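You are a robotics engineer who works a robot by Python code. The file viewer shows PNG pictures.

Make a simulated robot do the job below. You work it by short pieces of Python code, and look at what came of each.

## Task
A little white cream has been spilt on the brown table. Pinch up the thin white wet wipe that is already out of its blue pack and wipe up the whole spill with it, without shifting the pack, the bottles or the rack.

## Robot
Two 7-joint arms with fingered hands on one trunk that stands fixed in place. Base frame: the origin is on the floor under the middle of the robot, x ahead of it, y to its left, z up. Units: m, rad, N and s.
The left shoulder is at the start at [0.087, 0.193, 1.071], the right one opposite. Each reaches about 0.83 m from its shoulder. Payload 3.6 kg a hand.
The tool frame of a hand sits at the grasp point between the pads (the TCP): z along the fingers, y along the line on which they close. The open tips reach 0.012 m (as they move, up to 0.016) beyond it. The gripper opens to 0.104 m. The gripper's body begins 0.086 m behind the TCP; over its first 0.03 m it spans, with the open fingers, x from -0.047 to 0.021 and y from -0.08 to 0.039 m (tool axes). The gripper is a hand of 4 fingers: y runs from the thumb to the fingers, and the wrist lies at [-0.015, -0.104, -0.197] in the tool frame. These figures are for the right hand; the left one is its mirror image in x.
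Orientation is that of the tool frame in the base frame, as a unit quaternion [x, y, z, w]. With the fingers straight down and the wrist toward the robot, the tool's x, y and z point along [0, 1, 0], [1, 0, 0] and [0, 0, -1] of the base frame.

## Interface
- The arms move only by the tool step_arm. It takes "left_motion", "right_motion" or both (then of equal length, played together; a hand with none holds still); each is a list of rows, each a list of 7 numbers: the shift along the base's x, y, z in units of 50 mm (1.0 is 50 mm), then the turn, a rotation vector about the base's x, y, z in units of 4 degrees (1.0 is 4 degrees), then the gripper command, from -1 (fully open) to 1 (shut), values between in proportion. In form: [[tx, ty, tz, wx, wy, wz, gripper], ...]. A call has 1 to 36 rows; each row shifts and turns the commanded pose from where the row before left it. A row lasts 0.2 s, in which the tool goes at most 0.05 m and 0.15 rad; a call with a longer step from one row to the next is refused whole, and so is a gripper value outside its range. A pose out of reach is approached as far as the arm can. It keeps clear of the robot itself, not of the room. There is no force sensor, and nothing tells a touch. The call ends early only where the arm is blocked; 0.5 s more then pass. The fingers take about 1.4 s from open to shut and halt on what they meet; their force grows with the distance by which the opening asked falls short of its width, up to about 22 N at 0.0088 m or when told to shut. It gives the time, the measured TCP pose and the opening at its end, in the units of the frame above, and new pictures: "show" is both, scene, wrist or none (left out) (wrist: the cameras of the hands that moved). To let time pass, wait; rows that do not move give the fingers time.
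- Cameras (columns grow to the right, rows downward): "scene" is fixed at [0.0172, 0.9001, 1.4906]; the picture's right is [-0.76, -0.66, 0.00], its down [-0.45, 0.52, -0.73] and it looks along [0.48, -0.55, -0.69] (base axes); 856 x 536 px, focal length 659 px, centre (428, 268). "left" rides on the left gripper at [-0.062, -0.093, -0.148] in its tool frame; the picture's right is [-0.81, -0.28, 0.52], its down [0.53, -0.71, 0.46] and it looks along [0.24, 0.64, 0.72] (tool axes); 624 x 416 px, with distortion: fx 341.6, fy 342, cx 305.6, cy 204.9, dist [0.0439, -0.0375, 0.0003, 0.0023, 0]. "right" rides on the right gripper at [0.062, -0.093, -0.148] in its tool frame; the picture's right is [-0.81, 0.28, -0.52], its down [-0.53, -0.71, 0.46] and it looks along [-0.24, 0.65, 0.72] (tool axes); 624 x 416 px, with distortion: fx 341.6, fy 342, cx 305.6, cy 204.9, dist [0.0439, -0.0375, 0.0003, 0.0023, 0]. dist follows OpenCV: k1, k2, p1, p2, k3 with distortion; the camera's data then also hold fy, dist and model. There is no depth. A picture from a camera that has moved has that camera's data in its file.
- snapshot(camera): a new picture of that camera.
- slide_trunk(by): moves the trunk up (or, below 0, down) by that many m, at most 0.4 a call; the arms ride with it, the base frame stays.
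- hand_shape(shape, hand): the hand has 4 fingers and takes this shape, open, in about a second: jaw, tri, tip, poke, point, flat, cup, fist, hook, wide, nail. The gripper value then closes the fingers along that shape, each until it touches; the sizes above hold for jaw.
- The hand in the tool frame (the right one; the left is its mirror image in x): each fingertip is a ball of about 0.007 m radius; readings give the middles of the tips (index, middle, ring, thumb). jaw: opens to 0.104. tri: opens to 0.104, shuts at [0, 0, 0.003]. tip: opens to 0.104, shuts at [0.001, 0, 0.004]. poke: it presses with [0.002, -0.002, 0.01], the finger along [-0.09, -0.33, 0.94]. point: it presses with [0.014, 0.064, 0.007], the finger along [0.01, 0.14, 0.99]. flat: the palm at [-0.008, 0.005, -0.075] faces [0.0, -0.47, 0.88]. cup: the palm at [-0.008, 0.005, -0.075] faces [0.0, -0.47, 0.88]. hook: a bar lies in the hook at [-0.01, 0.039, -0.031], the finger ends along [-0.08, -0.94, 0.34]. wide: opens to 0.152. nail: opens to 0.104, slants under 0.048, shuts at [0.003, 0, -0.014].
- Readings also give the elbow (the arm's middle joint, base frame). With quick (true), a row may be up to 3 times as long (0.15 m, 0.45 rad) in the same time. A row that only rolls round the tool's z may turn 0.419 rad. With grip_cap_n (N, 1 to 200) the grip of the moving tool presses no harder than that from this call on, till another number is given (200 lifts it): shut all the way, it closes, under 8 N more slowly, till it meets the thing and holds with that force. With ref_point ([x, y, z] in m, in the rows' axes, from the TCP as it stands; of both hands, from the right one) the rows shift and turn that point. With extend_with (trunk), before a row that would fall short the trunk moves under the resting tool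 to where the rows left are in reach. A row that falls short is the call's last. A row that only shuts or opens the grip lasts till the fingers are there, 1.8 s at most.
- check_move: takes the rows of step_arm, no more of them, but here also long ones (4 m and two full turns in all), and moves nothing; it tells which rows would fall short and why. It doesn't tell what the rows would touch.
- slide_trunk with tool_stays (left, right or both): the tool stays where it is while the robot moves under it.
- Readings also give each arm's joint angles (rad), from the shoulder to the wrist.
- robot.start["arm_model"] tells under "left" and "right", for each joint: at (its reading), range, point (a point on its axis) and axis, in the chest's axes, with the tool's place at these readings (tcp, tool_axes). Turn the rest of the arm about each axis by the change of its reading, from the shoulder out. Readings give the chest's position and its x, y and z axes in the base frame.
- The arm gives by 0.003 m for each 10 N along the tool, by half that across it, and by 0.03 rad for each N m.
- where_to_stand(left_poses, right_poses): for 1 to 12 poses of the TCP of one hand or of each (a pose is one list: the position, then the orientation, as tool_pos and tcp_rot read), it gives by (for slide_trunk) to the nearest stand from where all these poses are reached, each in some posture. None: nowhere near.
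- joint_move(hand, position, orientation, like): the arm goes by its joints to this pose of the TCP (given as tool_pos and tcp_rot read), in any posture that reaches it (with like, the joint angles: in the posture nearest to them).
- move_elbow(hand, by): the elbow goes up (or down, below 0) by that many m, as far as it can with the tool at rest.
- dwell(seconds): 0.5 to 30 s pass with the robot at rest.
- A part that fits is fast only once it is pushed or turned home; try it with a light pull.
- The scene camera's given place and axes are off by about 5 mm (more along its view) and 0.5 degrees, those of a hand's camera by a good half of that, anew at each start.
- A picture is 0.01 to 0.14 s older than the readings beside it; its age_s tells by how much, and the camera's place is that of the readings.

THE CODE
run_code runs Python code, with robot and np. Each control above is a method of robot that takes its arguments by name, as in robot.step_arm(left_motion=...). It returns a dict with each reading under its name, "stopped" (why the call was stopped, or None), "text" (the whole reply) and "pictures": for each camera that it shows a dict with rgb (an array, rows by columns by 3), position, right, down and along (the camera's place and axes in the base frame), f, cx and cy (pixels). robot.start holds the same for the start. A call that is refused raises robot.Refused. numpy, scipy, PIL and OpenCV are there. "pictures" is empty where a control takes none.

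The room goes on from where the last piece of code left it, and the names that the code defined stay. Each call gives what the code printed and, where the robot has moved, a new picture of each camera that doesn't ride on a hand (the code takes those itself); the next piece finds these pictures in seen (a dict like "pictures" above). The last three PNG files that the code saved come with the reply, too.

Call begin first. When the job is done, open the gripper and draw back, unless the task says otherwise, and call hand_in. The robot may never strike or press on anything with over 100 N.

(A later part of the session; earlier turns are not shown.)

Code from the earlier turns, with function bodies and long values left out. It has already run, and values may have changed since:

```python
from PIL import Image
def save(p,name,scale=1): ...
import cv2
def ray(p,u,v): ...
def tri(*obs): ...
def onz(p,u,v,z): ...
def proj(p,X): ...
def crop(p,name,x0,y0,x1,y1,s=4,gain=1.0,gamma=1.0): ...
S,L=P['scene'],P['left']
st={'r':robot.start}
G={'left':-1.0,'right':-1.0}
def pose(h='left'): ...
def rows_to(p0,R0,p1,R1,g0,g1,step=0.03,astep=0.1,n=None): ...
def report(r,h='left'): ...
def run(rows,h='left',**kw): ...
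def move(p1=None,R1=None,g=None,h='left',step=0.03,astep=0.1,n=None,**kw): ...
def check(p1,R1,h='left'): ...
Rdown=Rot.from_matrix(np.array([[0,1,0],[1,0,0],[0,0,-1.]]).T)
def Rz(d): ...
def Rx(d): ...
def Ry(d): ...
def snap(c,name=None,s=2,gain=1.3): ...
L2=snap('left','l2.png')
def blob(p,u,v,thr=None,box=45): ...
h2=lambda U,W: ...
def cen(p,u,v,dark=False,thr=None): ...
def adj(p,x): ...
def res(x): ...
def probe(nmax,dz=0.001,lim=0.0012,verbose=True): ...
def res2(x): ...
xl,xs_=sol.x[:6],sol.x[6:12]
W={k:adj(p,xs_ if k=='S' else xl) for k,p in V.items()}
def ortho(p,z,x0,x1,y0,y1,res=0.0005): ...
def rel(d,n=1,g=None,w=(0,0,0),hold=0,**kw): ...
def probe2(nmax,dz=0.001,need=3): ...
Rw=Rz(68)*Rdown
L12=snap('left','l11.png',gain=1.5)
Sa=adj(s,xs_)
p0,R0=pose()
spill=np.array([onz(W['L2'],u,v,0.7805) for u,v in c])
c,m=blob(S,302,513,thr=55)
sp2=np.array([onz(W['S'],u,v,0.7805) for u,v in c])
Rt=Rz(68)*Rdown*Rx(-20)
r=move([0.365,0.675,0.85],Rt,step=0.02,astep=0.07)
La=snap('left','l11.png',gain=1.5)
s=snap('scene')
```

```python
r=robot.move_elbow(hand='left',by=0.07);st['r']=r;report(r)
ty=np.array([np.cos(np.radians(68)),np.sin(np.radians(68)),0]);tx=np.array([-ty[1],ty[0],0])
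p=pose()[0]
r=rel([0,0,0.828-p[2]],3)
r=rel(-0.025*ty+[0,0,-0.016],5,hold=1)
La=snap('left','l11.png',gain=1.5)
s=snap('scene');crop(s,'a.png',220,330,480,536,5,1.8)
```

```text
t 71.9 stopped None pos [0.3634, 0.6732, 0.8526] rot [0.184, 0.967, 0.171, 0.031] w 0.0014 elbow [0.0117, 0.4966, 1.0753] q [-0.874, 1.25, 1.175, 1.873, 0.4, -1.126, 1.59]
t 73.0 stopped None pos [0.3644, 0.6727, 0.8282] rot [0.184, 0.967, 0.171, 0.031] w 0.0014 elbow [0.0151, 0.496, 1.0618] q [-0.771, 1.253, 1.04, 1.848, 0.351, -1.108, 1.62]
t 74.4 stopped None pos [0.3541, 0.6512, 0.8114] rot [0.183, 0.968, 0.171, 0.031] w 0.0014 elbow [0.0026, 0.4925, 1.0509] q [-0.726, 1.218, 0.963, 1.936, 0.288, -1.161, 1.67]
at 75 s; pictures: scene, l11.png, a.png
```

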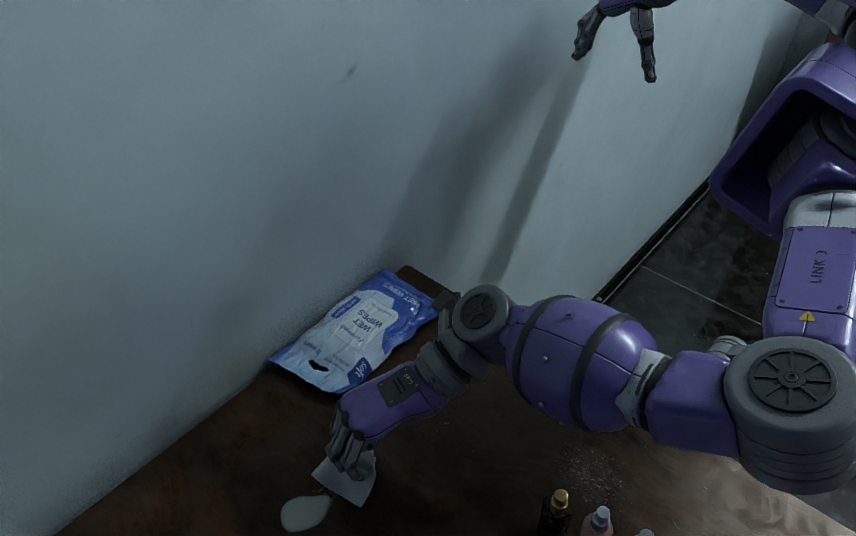

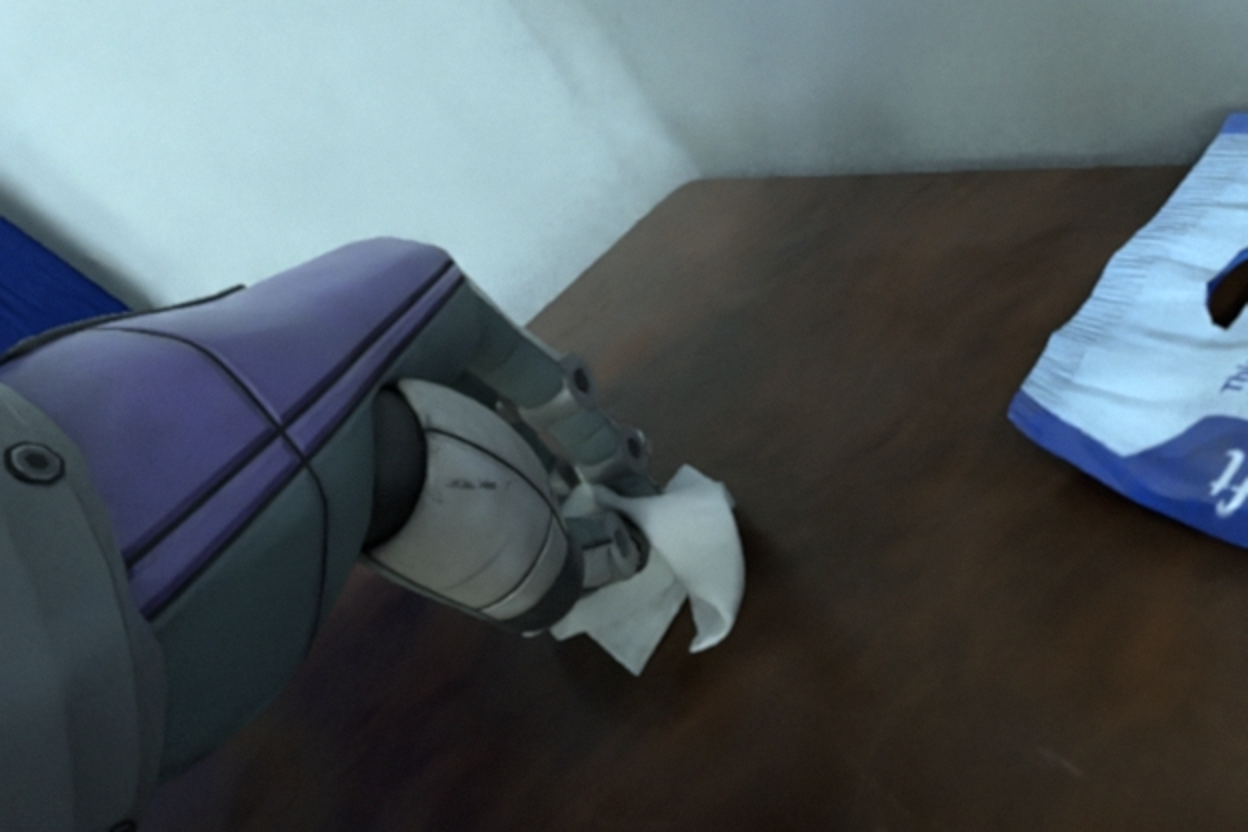

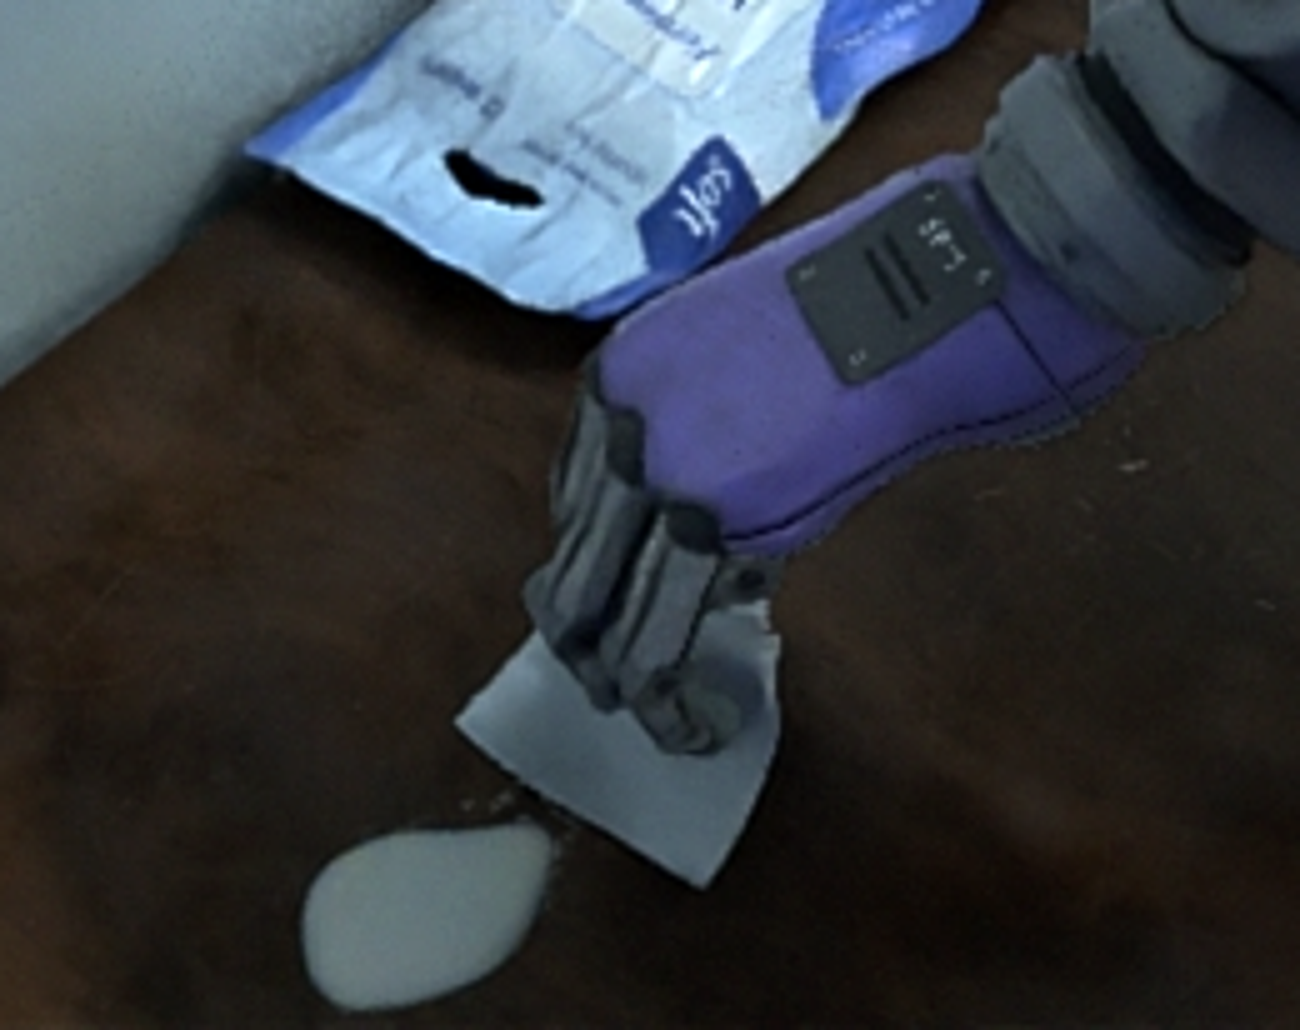

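```python
tx3=pose()[1].apply([1,0,0])
r=rel(-0.008*ty+[0,0,-0.012],5,w=tx3*12,hold=1)
print(r['left_fingertips'])
r=probe2(8,need=1)
La=snap('left','l11.png',gain=1.5)
s=snap('scene');crop(s,'a.png',220,330,480,536,5,1.8)
```

```text
t 79.1 stopped None pos [0.3511, 0.6435, 0.8006] rot [0.186, 0.98, 0.069, 0.014] w 0.0014 elbow [0.0108, 0.497, 1.055] q [-0.71, 1.234, 1.026, 1.852, 0.59, -1.129, 1.473]
[[-0.0116, 0.0078, 0.0039], [0.0115, 0.0076, 0.0028], [0.0262, 0.0023, 0.0], [-0.0007, -0.0023, 0.0015]]
z0 [0.3511, 0.6435, 0.8006] [0.0039 0.0028 0.     0.0015] 0.0014
1 cmd 0.7996 [0.3527, 0.643, 0.7991] err -0.0005 [0.0039 0.0028 0.     0.0015] [0 0 0 0] 0.0014 None
2 cmd 0.7986 [0.352, 0.6444, 0.7976] err -0.0010 [0.0039 0.0028 0.     0.0015] [0 0 0 0] 0.0014 None
3 cmd 0.7976 [0.3511, 0.6437, 0.7964] err -0.0012 [0.0039 0.0028 0.     0.0015] [0 0 0 0] 0.0014 None
4 cmd 0.7966 [0.3514, 0.6443, 0.796] err -0.0006 [0.0039 0.0028 0.     0.0015] [0 0 0 0] 0.0014 None
5 cmd 0.7956 [0.3517, 0.644, 0.7949] err -0.0007 [0.0039 0.0028 0.     0.0015] [0 0 0 0] 0.0014 None
6 cmd 0.7946 [0.3513, 0.6435, 0.7946] err 0.0000 [0.0039 0.0028 0.     0.0015] [0 0 0 0] 0.0014 None
7 cmd 0.7936 [0.3498, 0.6439, 0.7929] err -0.0007 [0.0039 0.0028 0.     0.0015] [0 0 0 0] 0.0014 None
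8 cmd 0.7926 [0.3515, 0.6434, 0.7932] err 0.0006 [0.0039 0.0028 0.     0.0015] [0 0 0 0] 0.0014 None
at 83 s; pictures: scene, l11.png, a.png
```

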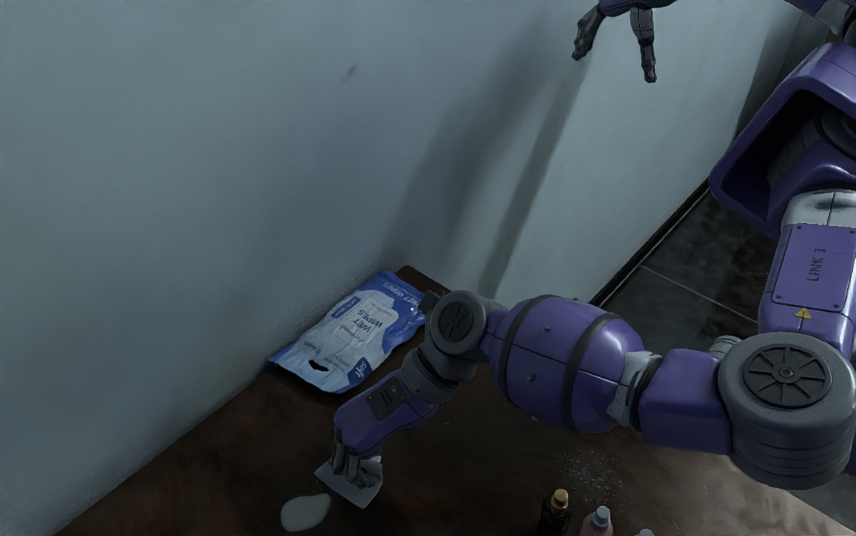

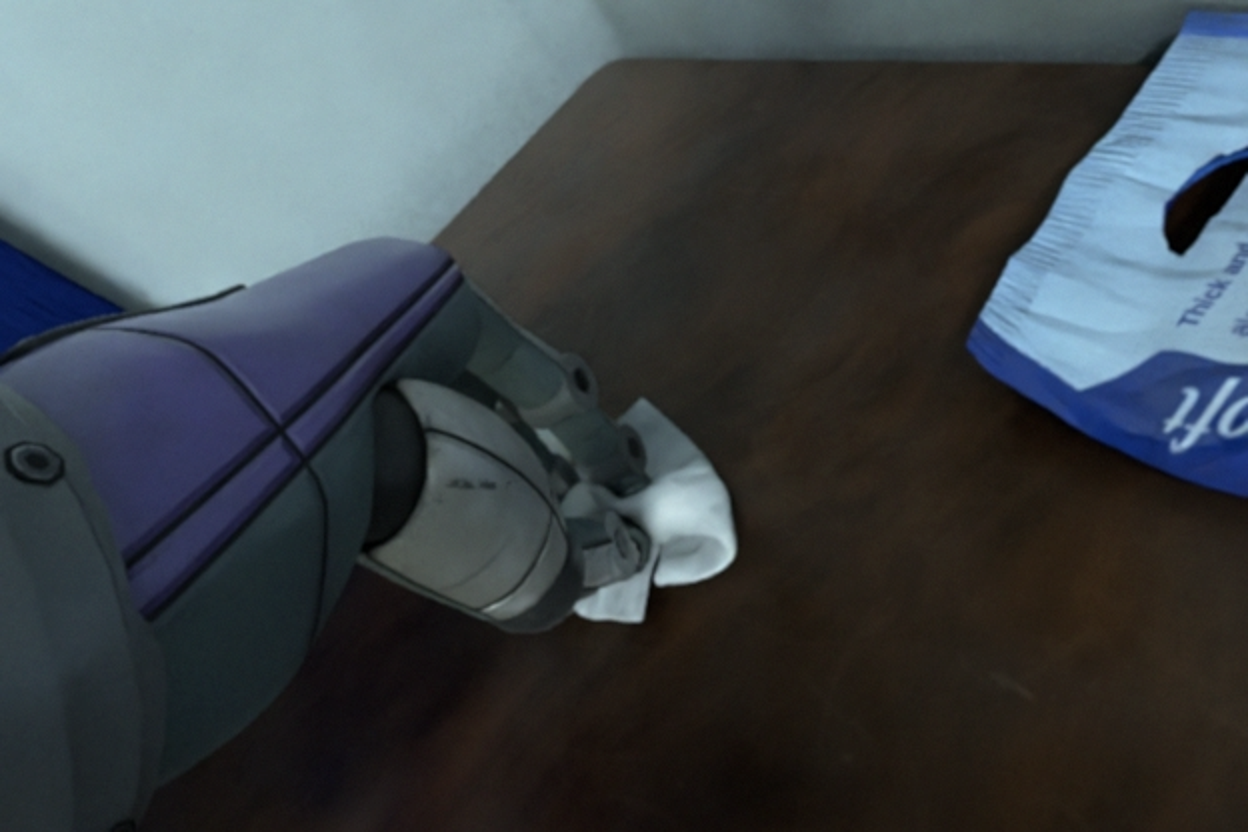

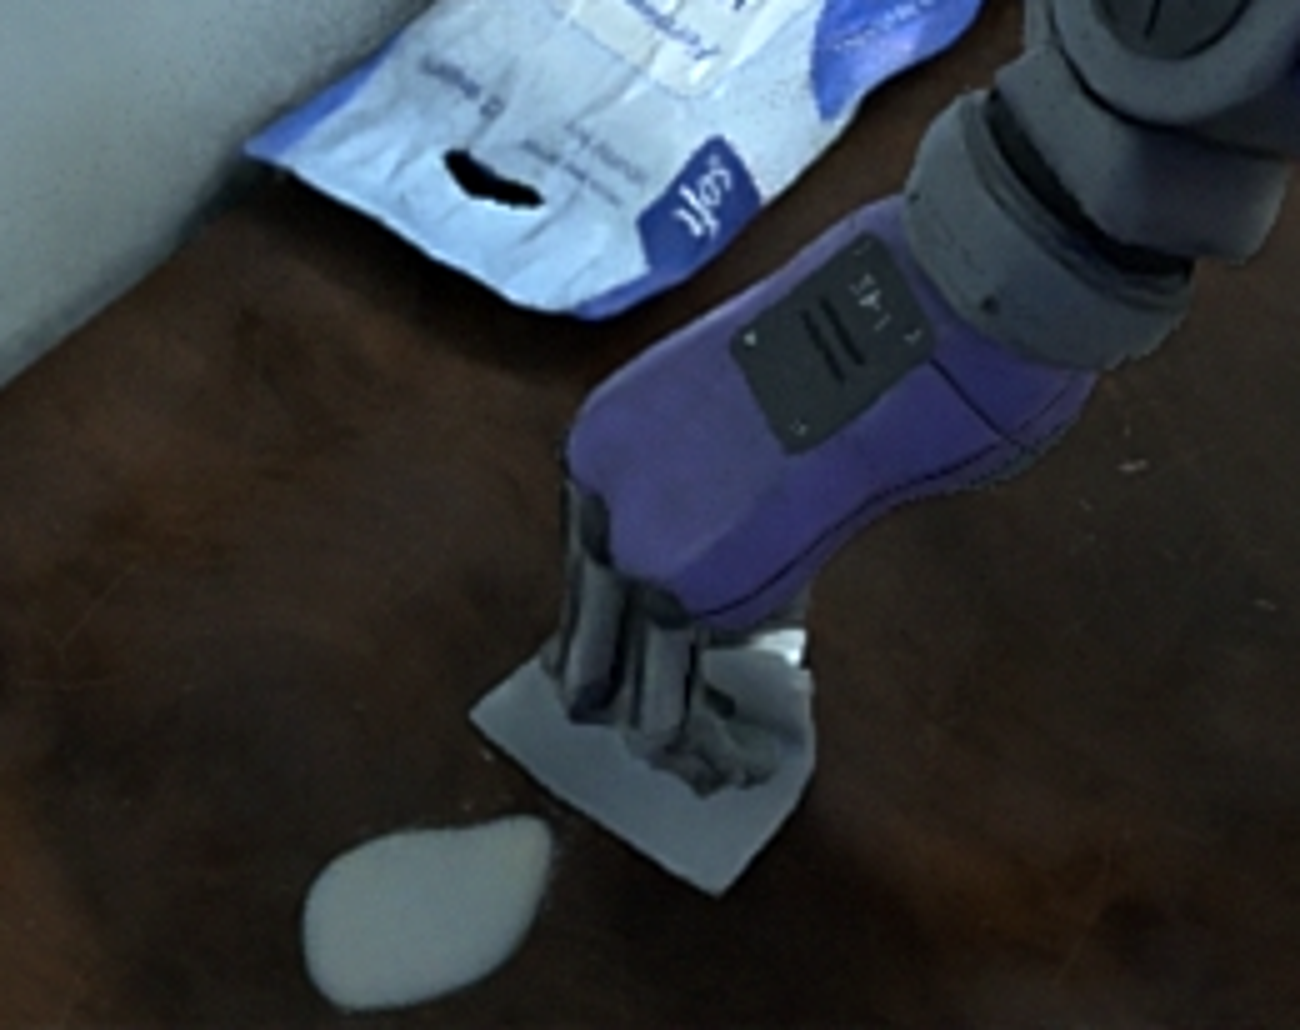

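```python
r=probe2(3,need=1)
r=rel([0,0,0.06],6,w=-tx3*12,hold=1)
s=snap('scene');crop(s,'b.png',220,330,480,536,4,1.8)
sc=np.array([0.362,0.727,0])
r=move(sc+0.018*ty+[0,0,0.853],Rt,step=0.02)
La=snap('left','l11.png',gain=1.5)
s=snap('scene');crop(s,'a.png',220,330,480,536,4,1.8)
```

```text
z0 [0.3515, 0.6434, 0.7932] [0.0039 0.0028 0.     0.0015] 0.0014
1 cmd 0.7922 [0.3513, 0.6426, 0.793] err 0.0008 [0.0039 0.0028 0.     0.0015] [0 0 0 0] 0.0015 None
2 cmd 0.7912 [0.3515, 0.6426, 0.7929] err 0.0017 [0.0039 0.0028 0.     0.0015] [0 0 0 0] 0.0015 None
3 cmd 0.7902 [0.3516, 0.6431, 0.7926] err 0.0024 [0.0039 0.0028 0.     0.0015] [0 0 0 0] 0.0015 None
t 86.8 stopped None pos [0.3508, 0.6429, 0.8501] rot [0.183, 0.968, 0.17, 0.033] w 0.0014 elbow [-0.0081, 0.4863, 1.0411] q [-0.667, 1.15, 1.075, 2.025, 0.363, -1.257, 1.513]
t 88.8 stopped None pos [0.3684, 0.7441, 0.8495] rot [0.193, 0.965, 0.174, 0.033] w 0.0014 elbow [0.023, 0.4993, 1.0383] q [-0.597, 1.255, 1.065, 1.599, 0.485, -0.963, 1.311]
at 90 s; pictures: scene, b.png, l11.png, a.png
```

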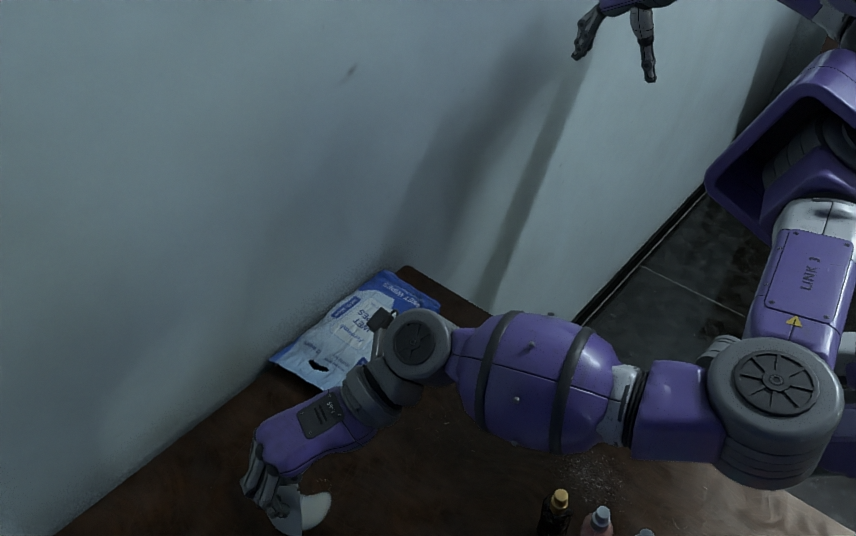

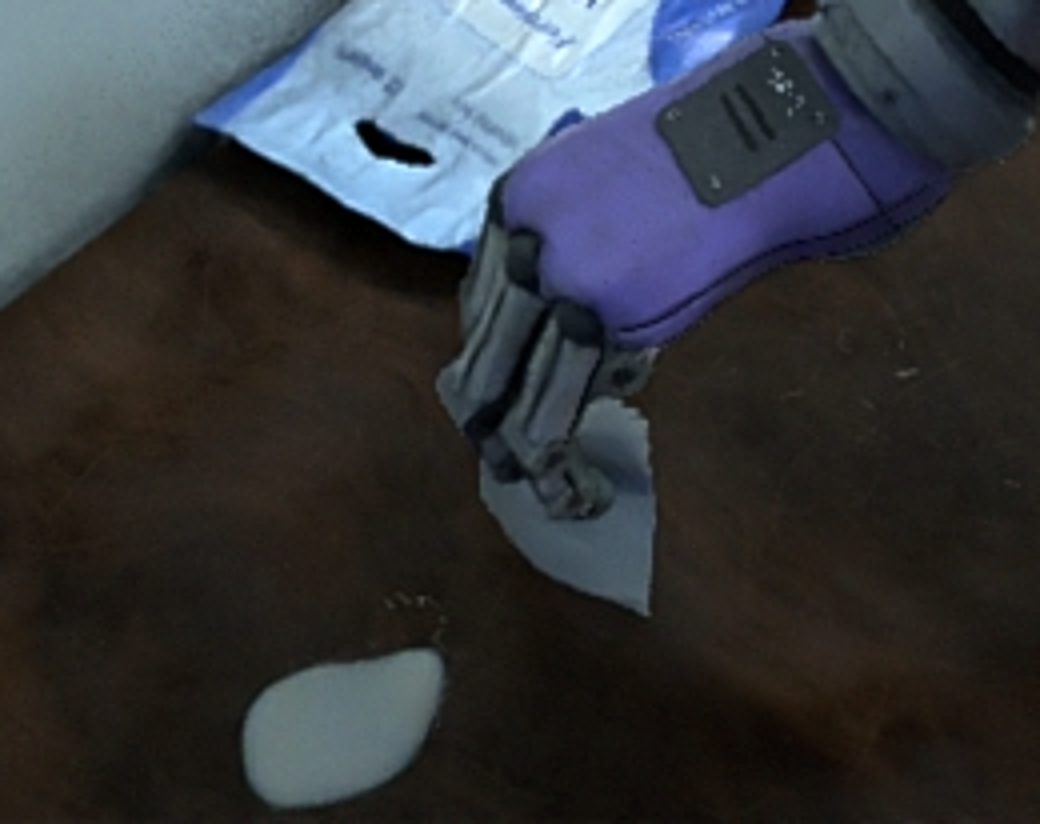

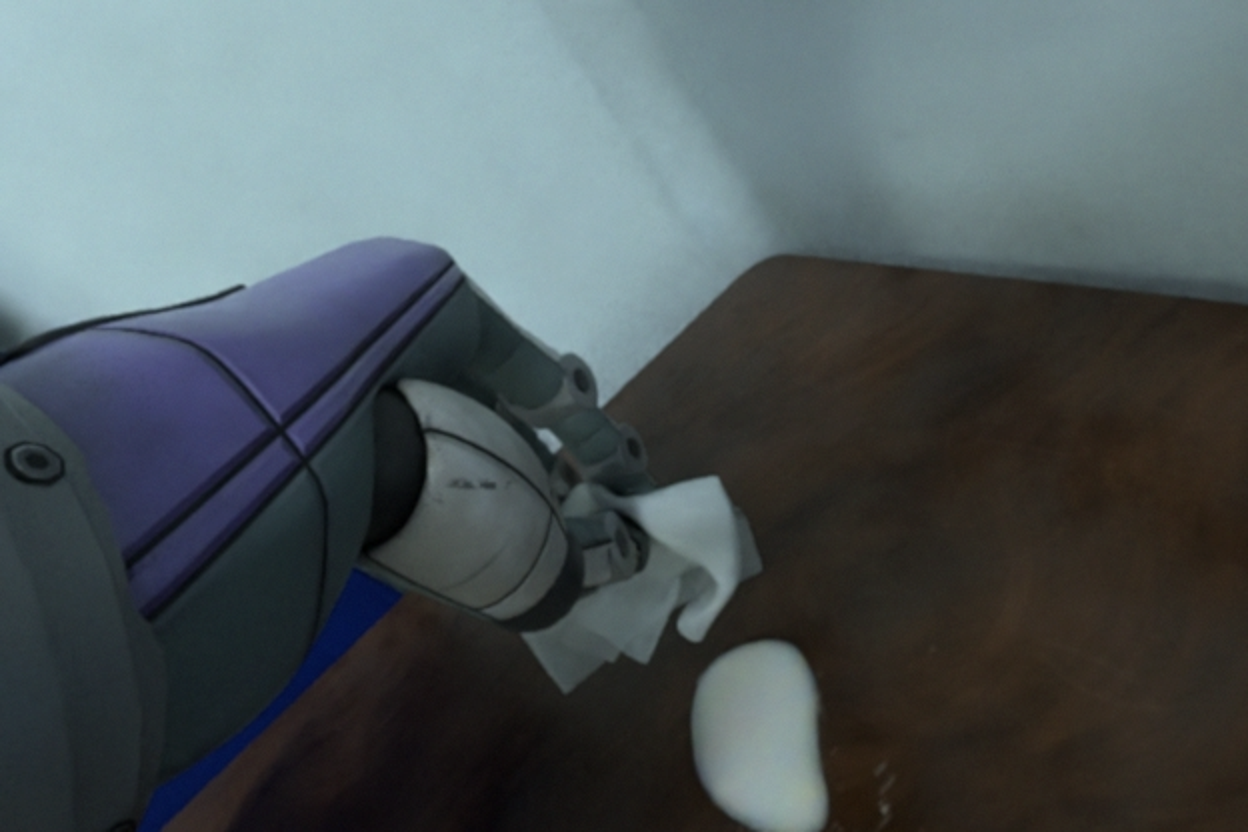

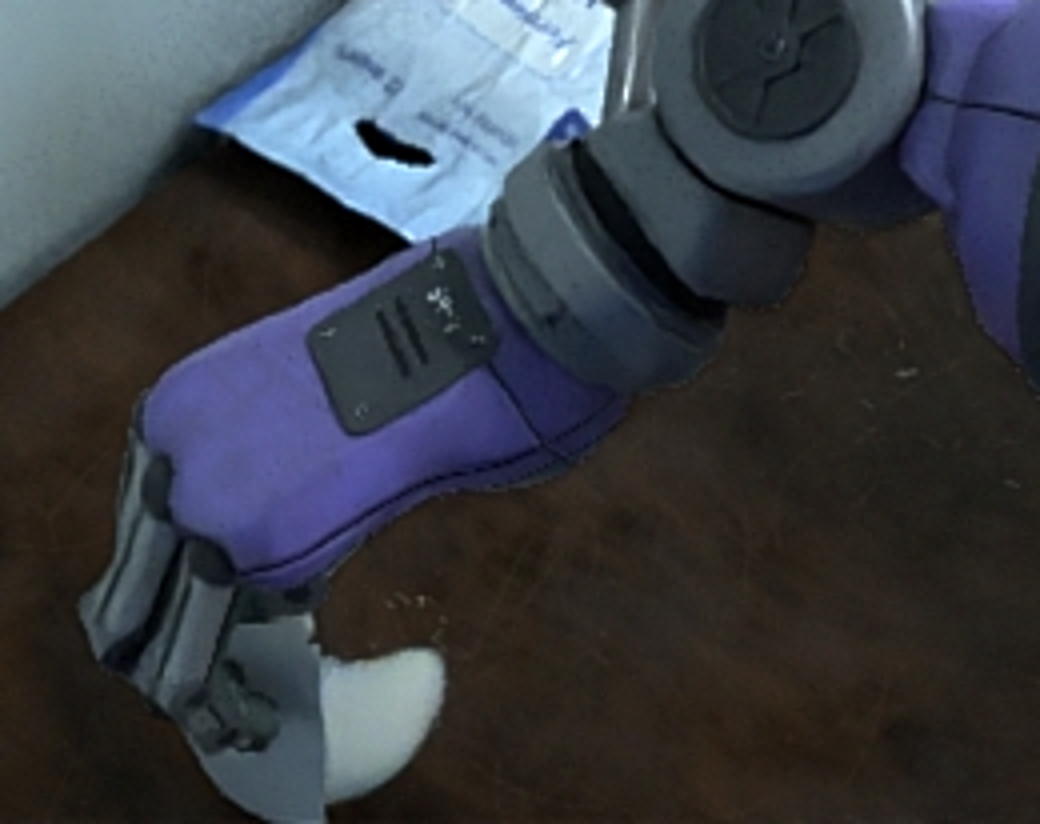

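```python
r=robot.move_elbow(hand='left',by=0.04);st['r']=r;report(r)
r=rel(0.025*ty+[0,0,0],3)
p=pose()[0]
r=rel([0,0,0.828-p[2]],3)
r=rel(-0.025*ty+[0,0,-0.016],5)
r=rel(-0.008*ty+[0,0,-0.012],5,w=tx3*12,hold=1)
p=pose()[0]
r=rel([0,0,0.7925-p[2]],3,hold=1)
s=snap('scene');crop(s,'b.png',220,330,480,536,4,1.8)
r=rel(-0.06*ty,15,hold=1)
print(r['left_fingertips'])
La=snap('left','l11.png',gain=1.5)
s=snap('scene');crop(s,'a.png',220,330,480,536,4,1.8)
```

```text
t 93.2 stopped None pos [0.368, 0.744, 0.8491] rot [0.192, 0.965, 0.175, 0.033] w 0.0014 elbow [0.0251, 0.5027, 1.0702] q [-0.826, 1.299, 1.164, 1.587, 0.483, -0.911, 1.435]
t 94.1 stopped None pos [0.3807, 0.7668, 0.8501] rot [0.192, 0.965, 0.174, 0.033] w 0.0014 elbow [0.0488, 0.505, 1.0676] q [-0.815, 1.349, 1.182, 1.464, 0.55, -0.857, 1.361]
t 95.1 stopped None pos [0.3769, 0.7694, 0.8293] rot [0.192, 0.965, 0.175, 0.033] w 0.0014 elbow [0.0469, 0.5028, 1.0572] q [-0.764, 1.358, 1.086, 1.445, 0.511, -0.824, 1.417]
t 96.6 stopped None pos [0.3674, 0.7451, 0.8145] rot [0.192, 0.965, 0.175, 0.033] w 0.0014 elbow [0.0306, 0.4998, 1.0445] q [-0.759, 1.297, 1.079, 1.571, 0.447, -0.883, 1.475]
t 97.9 stopped None pos [0.3661, 0.7356, 0.8019] rot [0.193, 0.979, 0.069, 0.016] w 0.0015 elbow [0.0449, 0.5052, 1.0474] q [-0.757, 1.347, 1.129, 1.454, 0.805, -0.904, 1.199]
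t 99.1 stopped None pos [0.3649, 0.7369, 0.7928] rot [0.193, 0.979, 0.071, 0.015] w 0.0015 elbow [0.0487, 0.5042, 1.0477] q [-0.761, 1.353, 1.098, 1.447, 0.791, -0.878, 1.229]
t 102.5 stopped None pos [0.3432, 0.6814, 0.794] rot [0.193, 0.979, 0.071, 0.015] w 0.0015 elbow [0.0057, 0.4918, 1.0432] q [-0.778, 1.216, 1.134, 1.747, 0.663, -1.025, 1.351]
[[-0.0116, 0.0078, 0.0039], [0.0115, 0.0076, 0.0028], [0.0262, 0.0023, 0.0], [-0.0007, -0.0023, 0.0015]]
at 103 s; pictures: scene, b.png, l11.png, a.png
```

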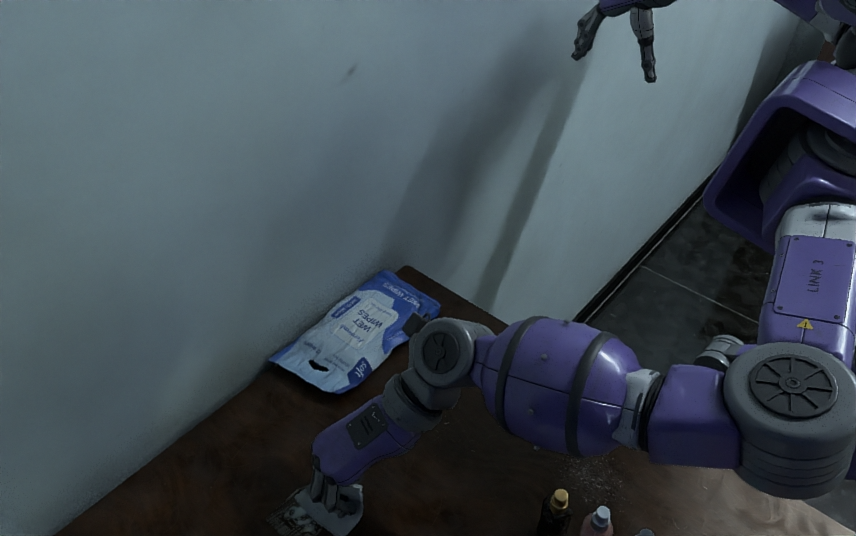

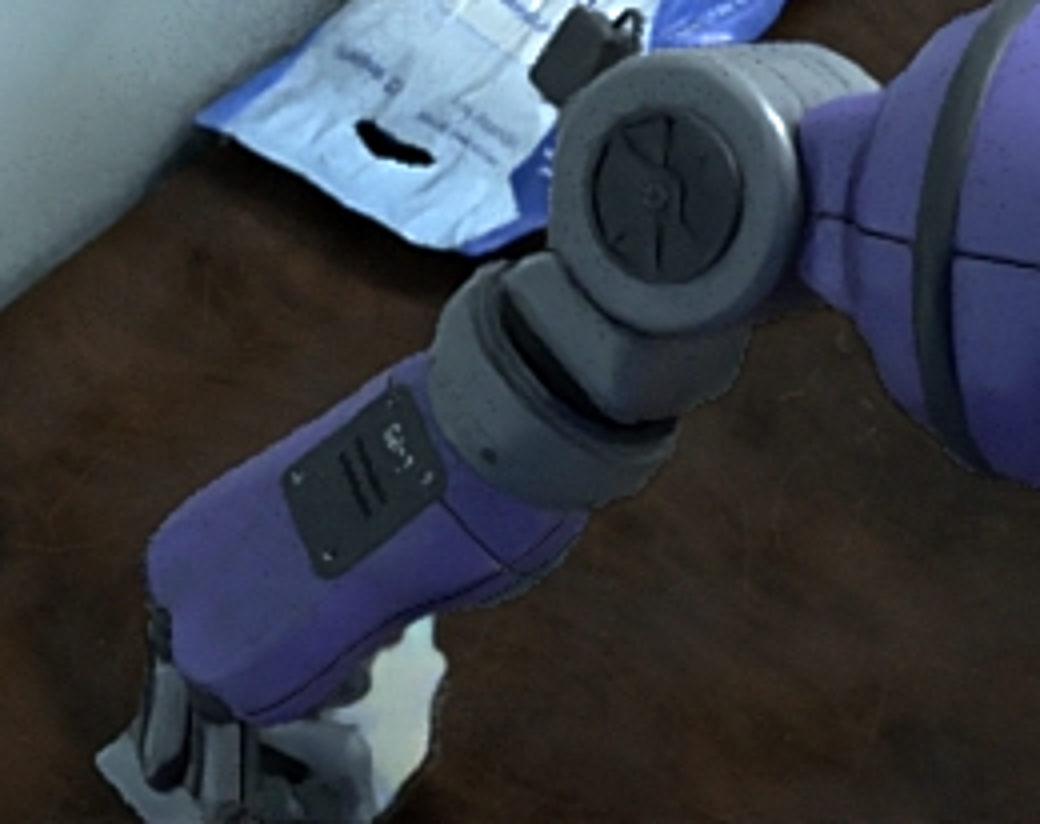

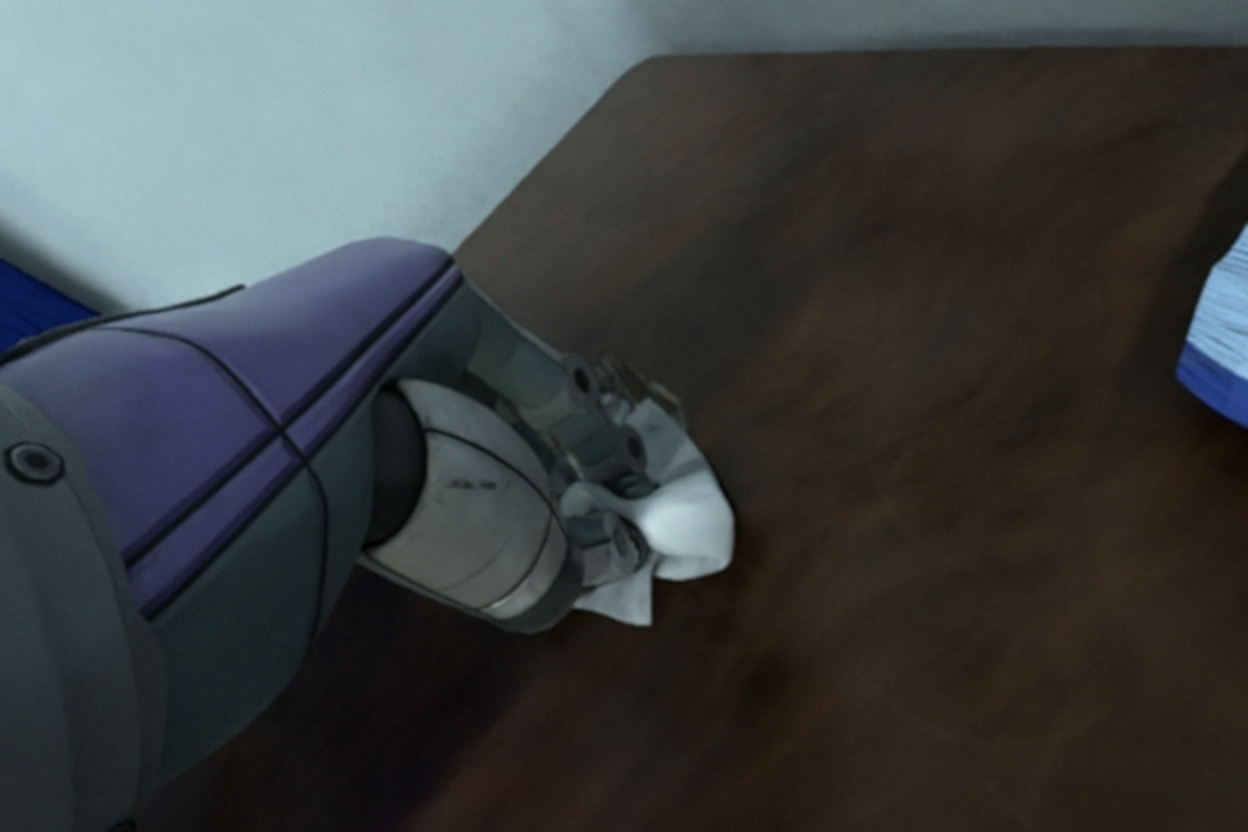

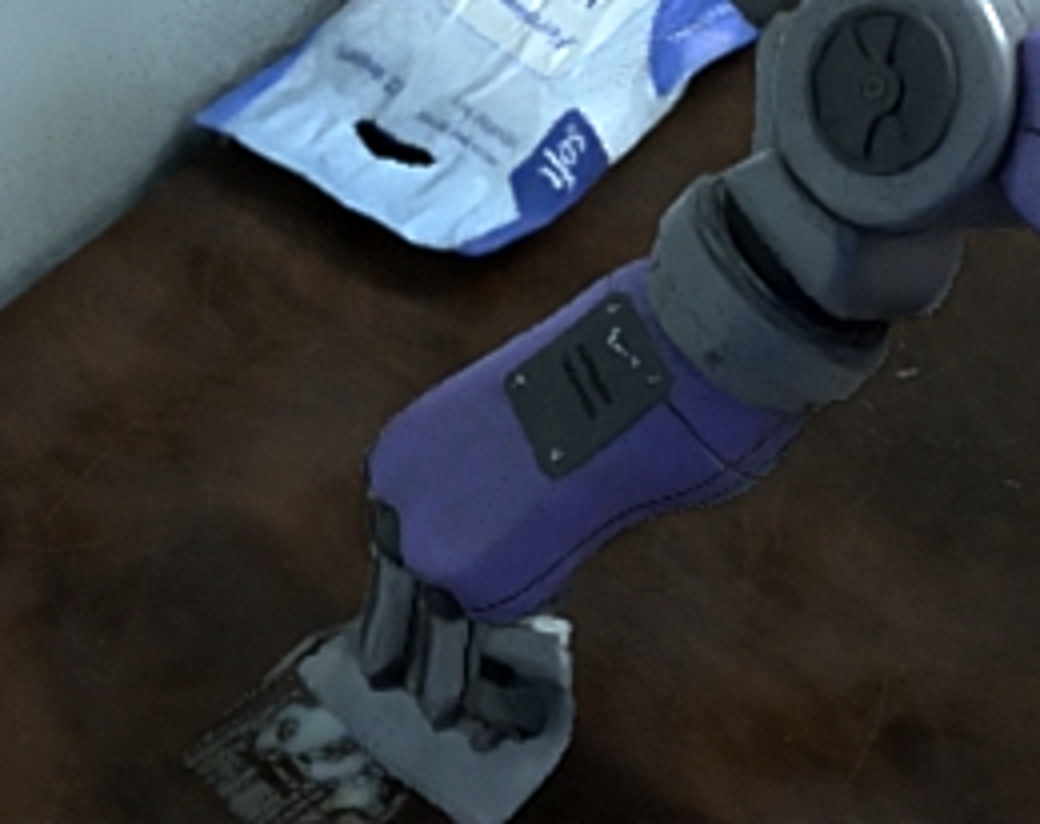

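```python
r=rel([0,0,0.06],6,hold=0)
Rv=Rz(75)*Rdown
pv=[0.29,0.69,0.89]
r=move(pv,Rv,step=0.025)
def view(name='l11.png'):
    La=snap('left',name,gain=1.6);s=snap('scene')
    o1=ortho(adj(La,xl),0.7805,0.25,0.48,0.60,0.86,0.0004);o2=ortho(adj(s,xs_),0.7805,0.25,0.48,0.60,0.86,0.0004)
    ims=[]
    for o in(o1,o2):
        o=np.ascontiguousarray(np.clip(o*2.2,0,255).astype(np.uint8))
        for x in np.arange(0.26,0.48,0.02):
            v=int((0.48-x)/0.0004);cv2.line(o,(0,v),(8,v),(255,255,0));cv2.putText(o,'%.2f'%x,(10,v+4),0,0.4,(255,255,0))
        for y in np.arange(0.62,0.86,0.02):
            u=int((0.86-y)/0.0004);cv2.line(o,(u,0),(u,8),(255,255,0));cv2.putText(o,'%.2f'%y,(u-14,20),0,0.4,(255,255,0))
        ims.append(o)
    Image.fromarray(np.hstack(ims)).save('o.png')
    return La,s
La,s=view()
```

```text
t 107.3 stopped None pos [0.3424, 0.6801, 0.8519] rot [0.193, 0.979, 0.069, 0.015] w 0.0015 elbow [-0.0018, 0.4897, 1.0461] q [-0.723, 1.182, 1.267, 1.792, 0.74, -1.166, 1.201]
t 108.3 stopped None pos [0.2898, 0.6907, 0.8906] rot [0.132, 0.991, 0.001, 0.003] w 0.0015 elbow [-0.0168, 0.4863, 1.0344] q [-0.691, 1.129, 1.485, 1.733, 0.932, -1.405, 1.019]
at 109 s; pictures: scene, l11.png, o.png
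```

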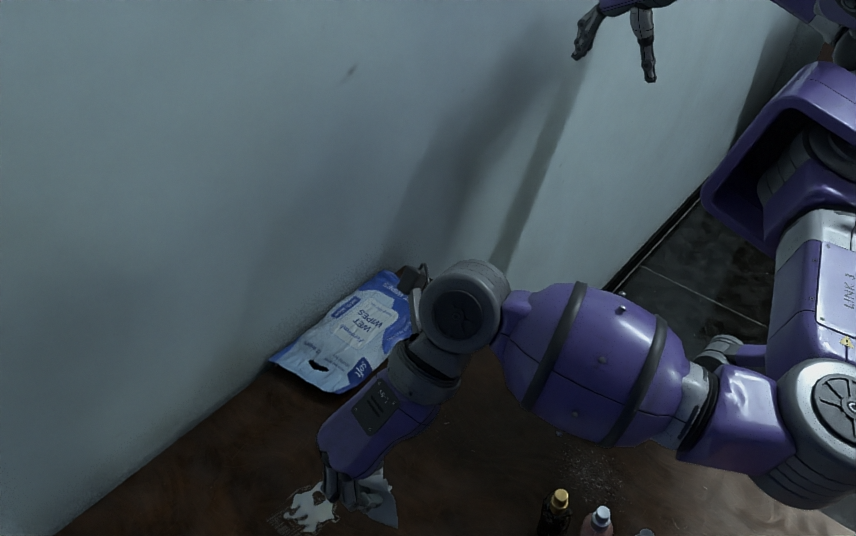

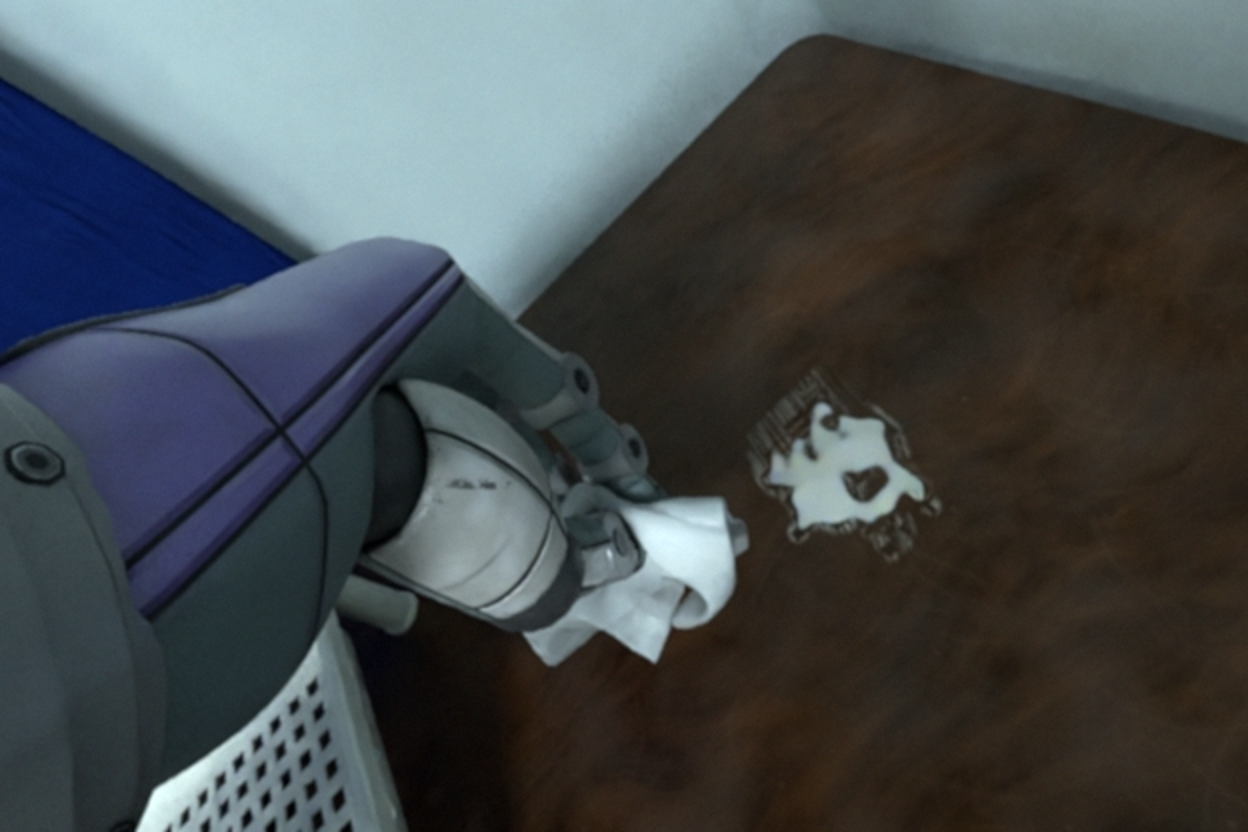

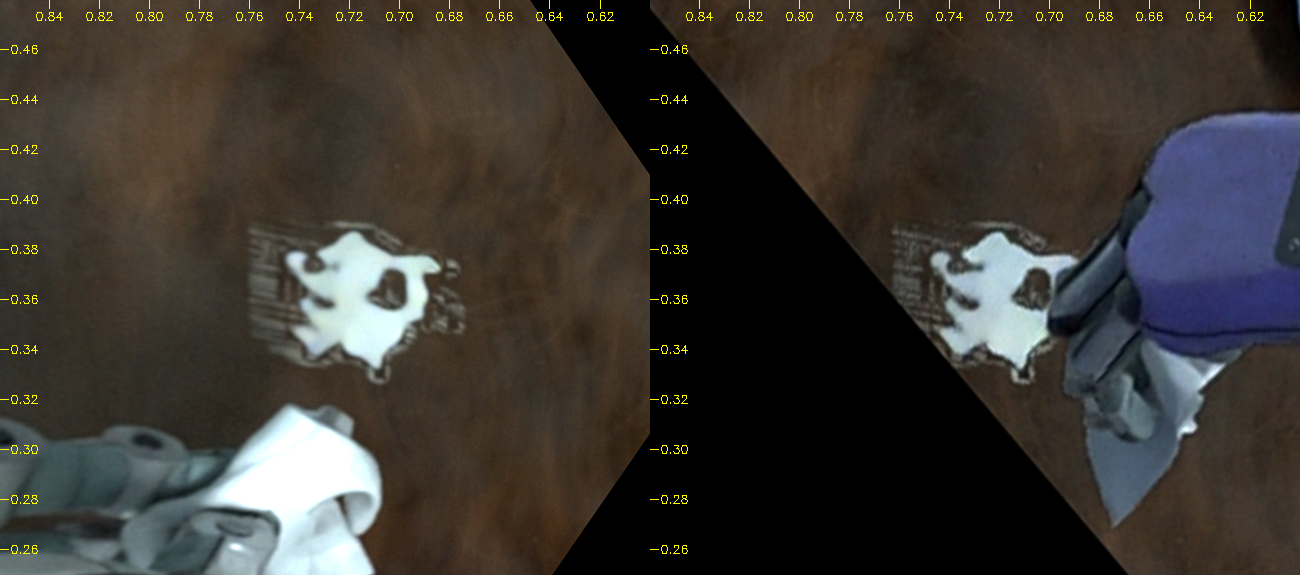

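```python
def lay(xy,zp=0.792,yaw=68):
    tyy=np.array([np.cos(np.radians(yaw)),np.sin(np.radians(yaw)),0])
    Rt_=Rz(yaw)*Rdown*Rx(-20);t3=Rt_.apply([1,0,0])
    tgt=np.array([xy[0],xy[1],0.])
    move(tgt+0.033*tyy+[0,0,0.86],Rt_,step=0.025,astep=0.08)
    if st['r']['left_elbow'][2]<1.05:
        r=robot.move_elbow(hand='left',by=0.04);st['r']=r
    p=pose()[0];d=tgt+0.033*tyy+[0,0,0.828]-p
    rel(d,3)
    rel(-0.025*tyy+[0,0,-0.016],4)
    rel(-0.008*tyy+[0,0,-0.012],4,w=t3*12,hold=1)
    p=pose()[0]
    return rel([0,0,zp-p[2]],3,hold=1)
def path(pts,step=0.006):
    # pts: offsets (dx,dy[,dz]) from where the tool stands now
    rows=[];cur=np.zeros(3)
    for q in pts:
        q=np.array(list(q)+[0]*(3-len(q)),float);d=q-cur;n=max(1,int(np.ceil(np.linalg.norm(d)/step)))
        rows+=[[*(d/n/0.05),0,0,0,G['left']]]*n;cur=q
    return run(rows)
r=lay((0.362,0.725))
pts=[]
for k in range(1,3*20+1):
    a=2*np.pi*k/20
    pts.append((0.014*np.sin(a),-0.02+0.02*np.cos(a)))
r=path(pts,0.007)
print(r['left_fingertips'])
s=snap('scene');crop(s,'a.png',220,330,480,536,4,1.8)
r=rel([0,0,0.06],6)
r=move(pv,Rv,step=0.025)
La,s=view()
```

```text
t 113.0 stopped None pos [0.3761, 0.7549, 0.8602] rot [0.185, 0.968, 0.169, 0.028] w 0.0015 elbow [0.0367, 0.5007, 1.0467] q [-0.71, 1.306, 1.201, 1.545, 0.564, -0.97, 1.278]
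t 115.4 stopped None pos [0.373, 0.7572, 0.8308] rot [0.185, 0.968, 0.17, 0.029] w 0.0015 elbow [0.0398, 0.5038, 1.0626] q [-0.913, 1.34, 1.234, 1.515, 0.529, -0.874, 1.443]
t 116.6 stopped None pos [0.3631, 0.734, 0.8133] rot [0.185, 0.968, 0.17, 0.029] w 0.0015 elbow [0.0259, 0.4972, 1.0465] q [-0.852, 1.283, 1.166, 1.634, 0.459, -0.93, 1.501]
t 117.7 stopped None pos [0.3604, 0.7272, 0.8014] rot [0.187, 0.98, 0.069, 0.009] w 0.0015 elbow [0.0415, 0.5024, 1.0461] q [-0.848, 1.319, 1.246, 1.524, 0.801, -0.958, 1.218]
t 118.7 stopped None pos [0.3621, 0.7276, 0.7924] rot [0.188, 0.98, 0.071, 0.01] w 0.0015 elbow [0.0407, 0.5021, 1.0406] q [-0.848, 1.319, 1.243, 1.524, 0.796, -0.951, 1.229]
t 131.7 stopped None pos [0.3631, 0.7266, 0.7928] rot [0.188, 0.98, 0.07, 0.01] w 0.0015 elbow [0.0391, 0.5021, 1.0388] q [-0.724, 1.318, 1.117, 1.517, 0.764, -0.958, 1.229]
[[-0.0116, 0.0078, 0.0039], [0.0115, 0.0076, 0.0028], [0.0262, 0.0023, 0.0], [-0.0018, -0.0006, 0.0009]]
t 133.2 stopped None pos [0.3615, 0.725, 0.8527] rot [0.188, 0.98, 0.07, 0.01] w 0.0015 elbow [0.0329, 0.499, 1.0432] q [-0.689, 1.292, 1.276, 1.555, 0.813, -1.107, 1.084]
t 134.7 stopped None pos [0.2882, 0.6915, 0.8871] rot [0.13, 0.992, -0.002, -0.002] w 0.0015 elbow [-0.0127, 0.4879, 1.034] q [-0.665, 1.122, 1.47, 1.731, 0.925, -1.419, 1.005]
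at 135 s; pictures: scene, a.png, l11.png, o.png
```

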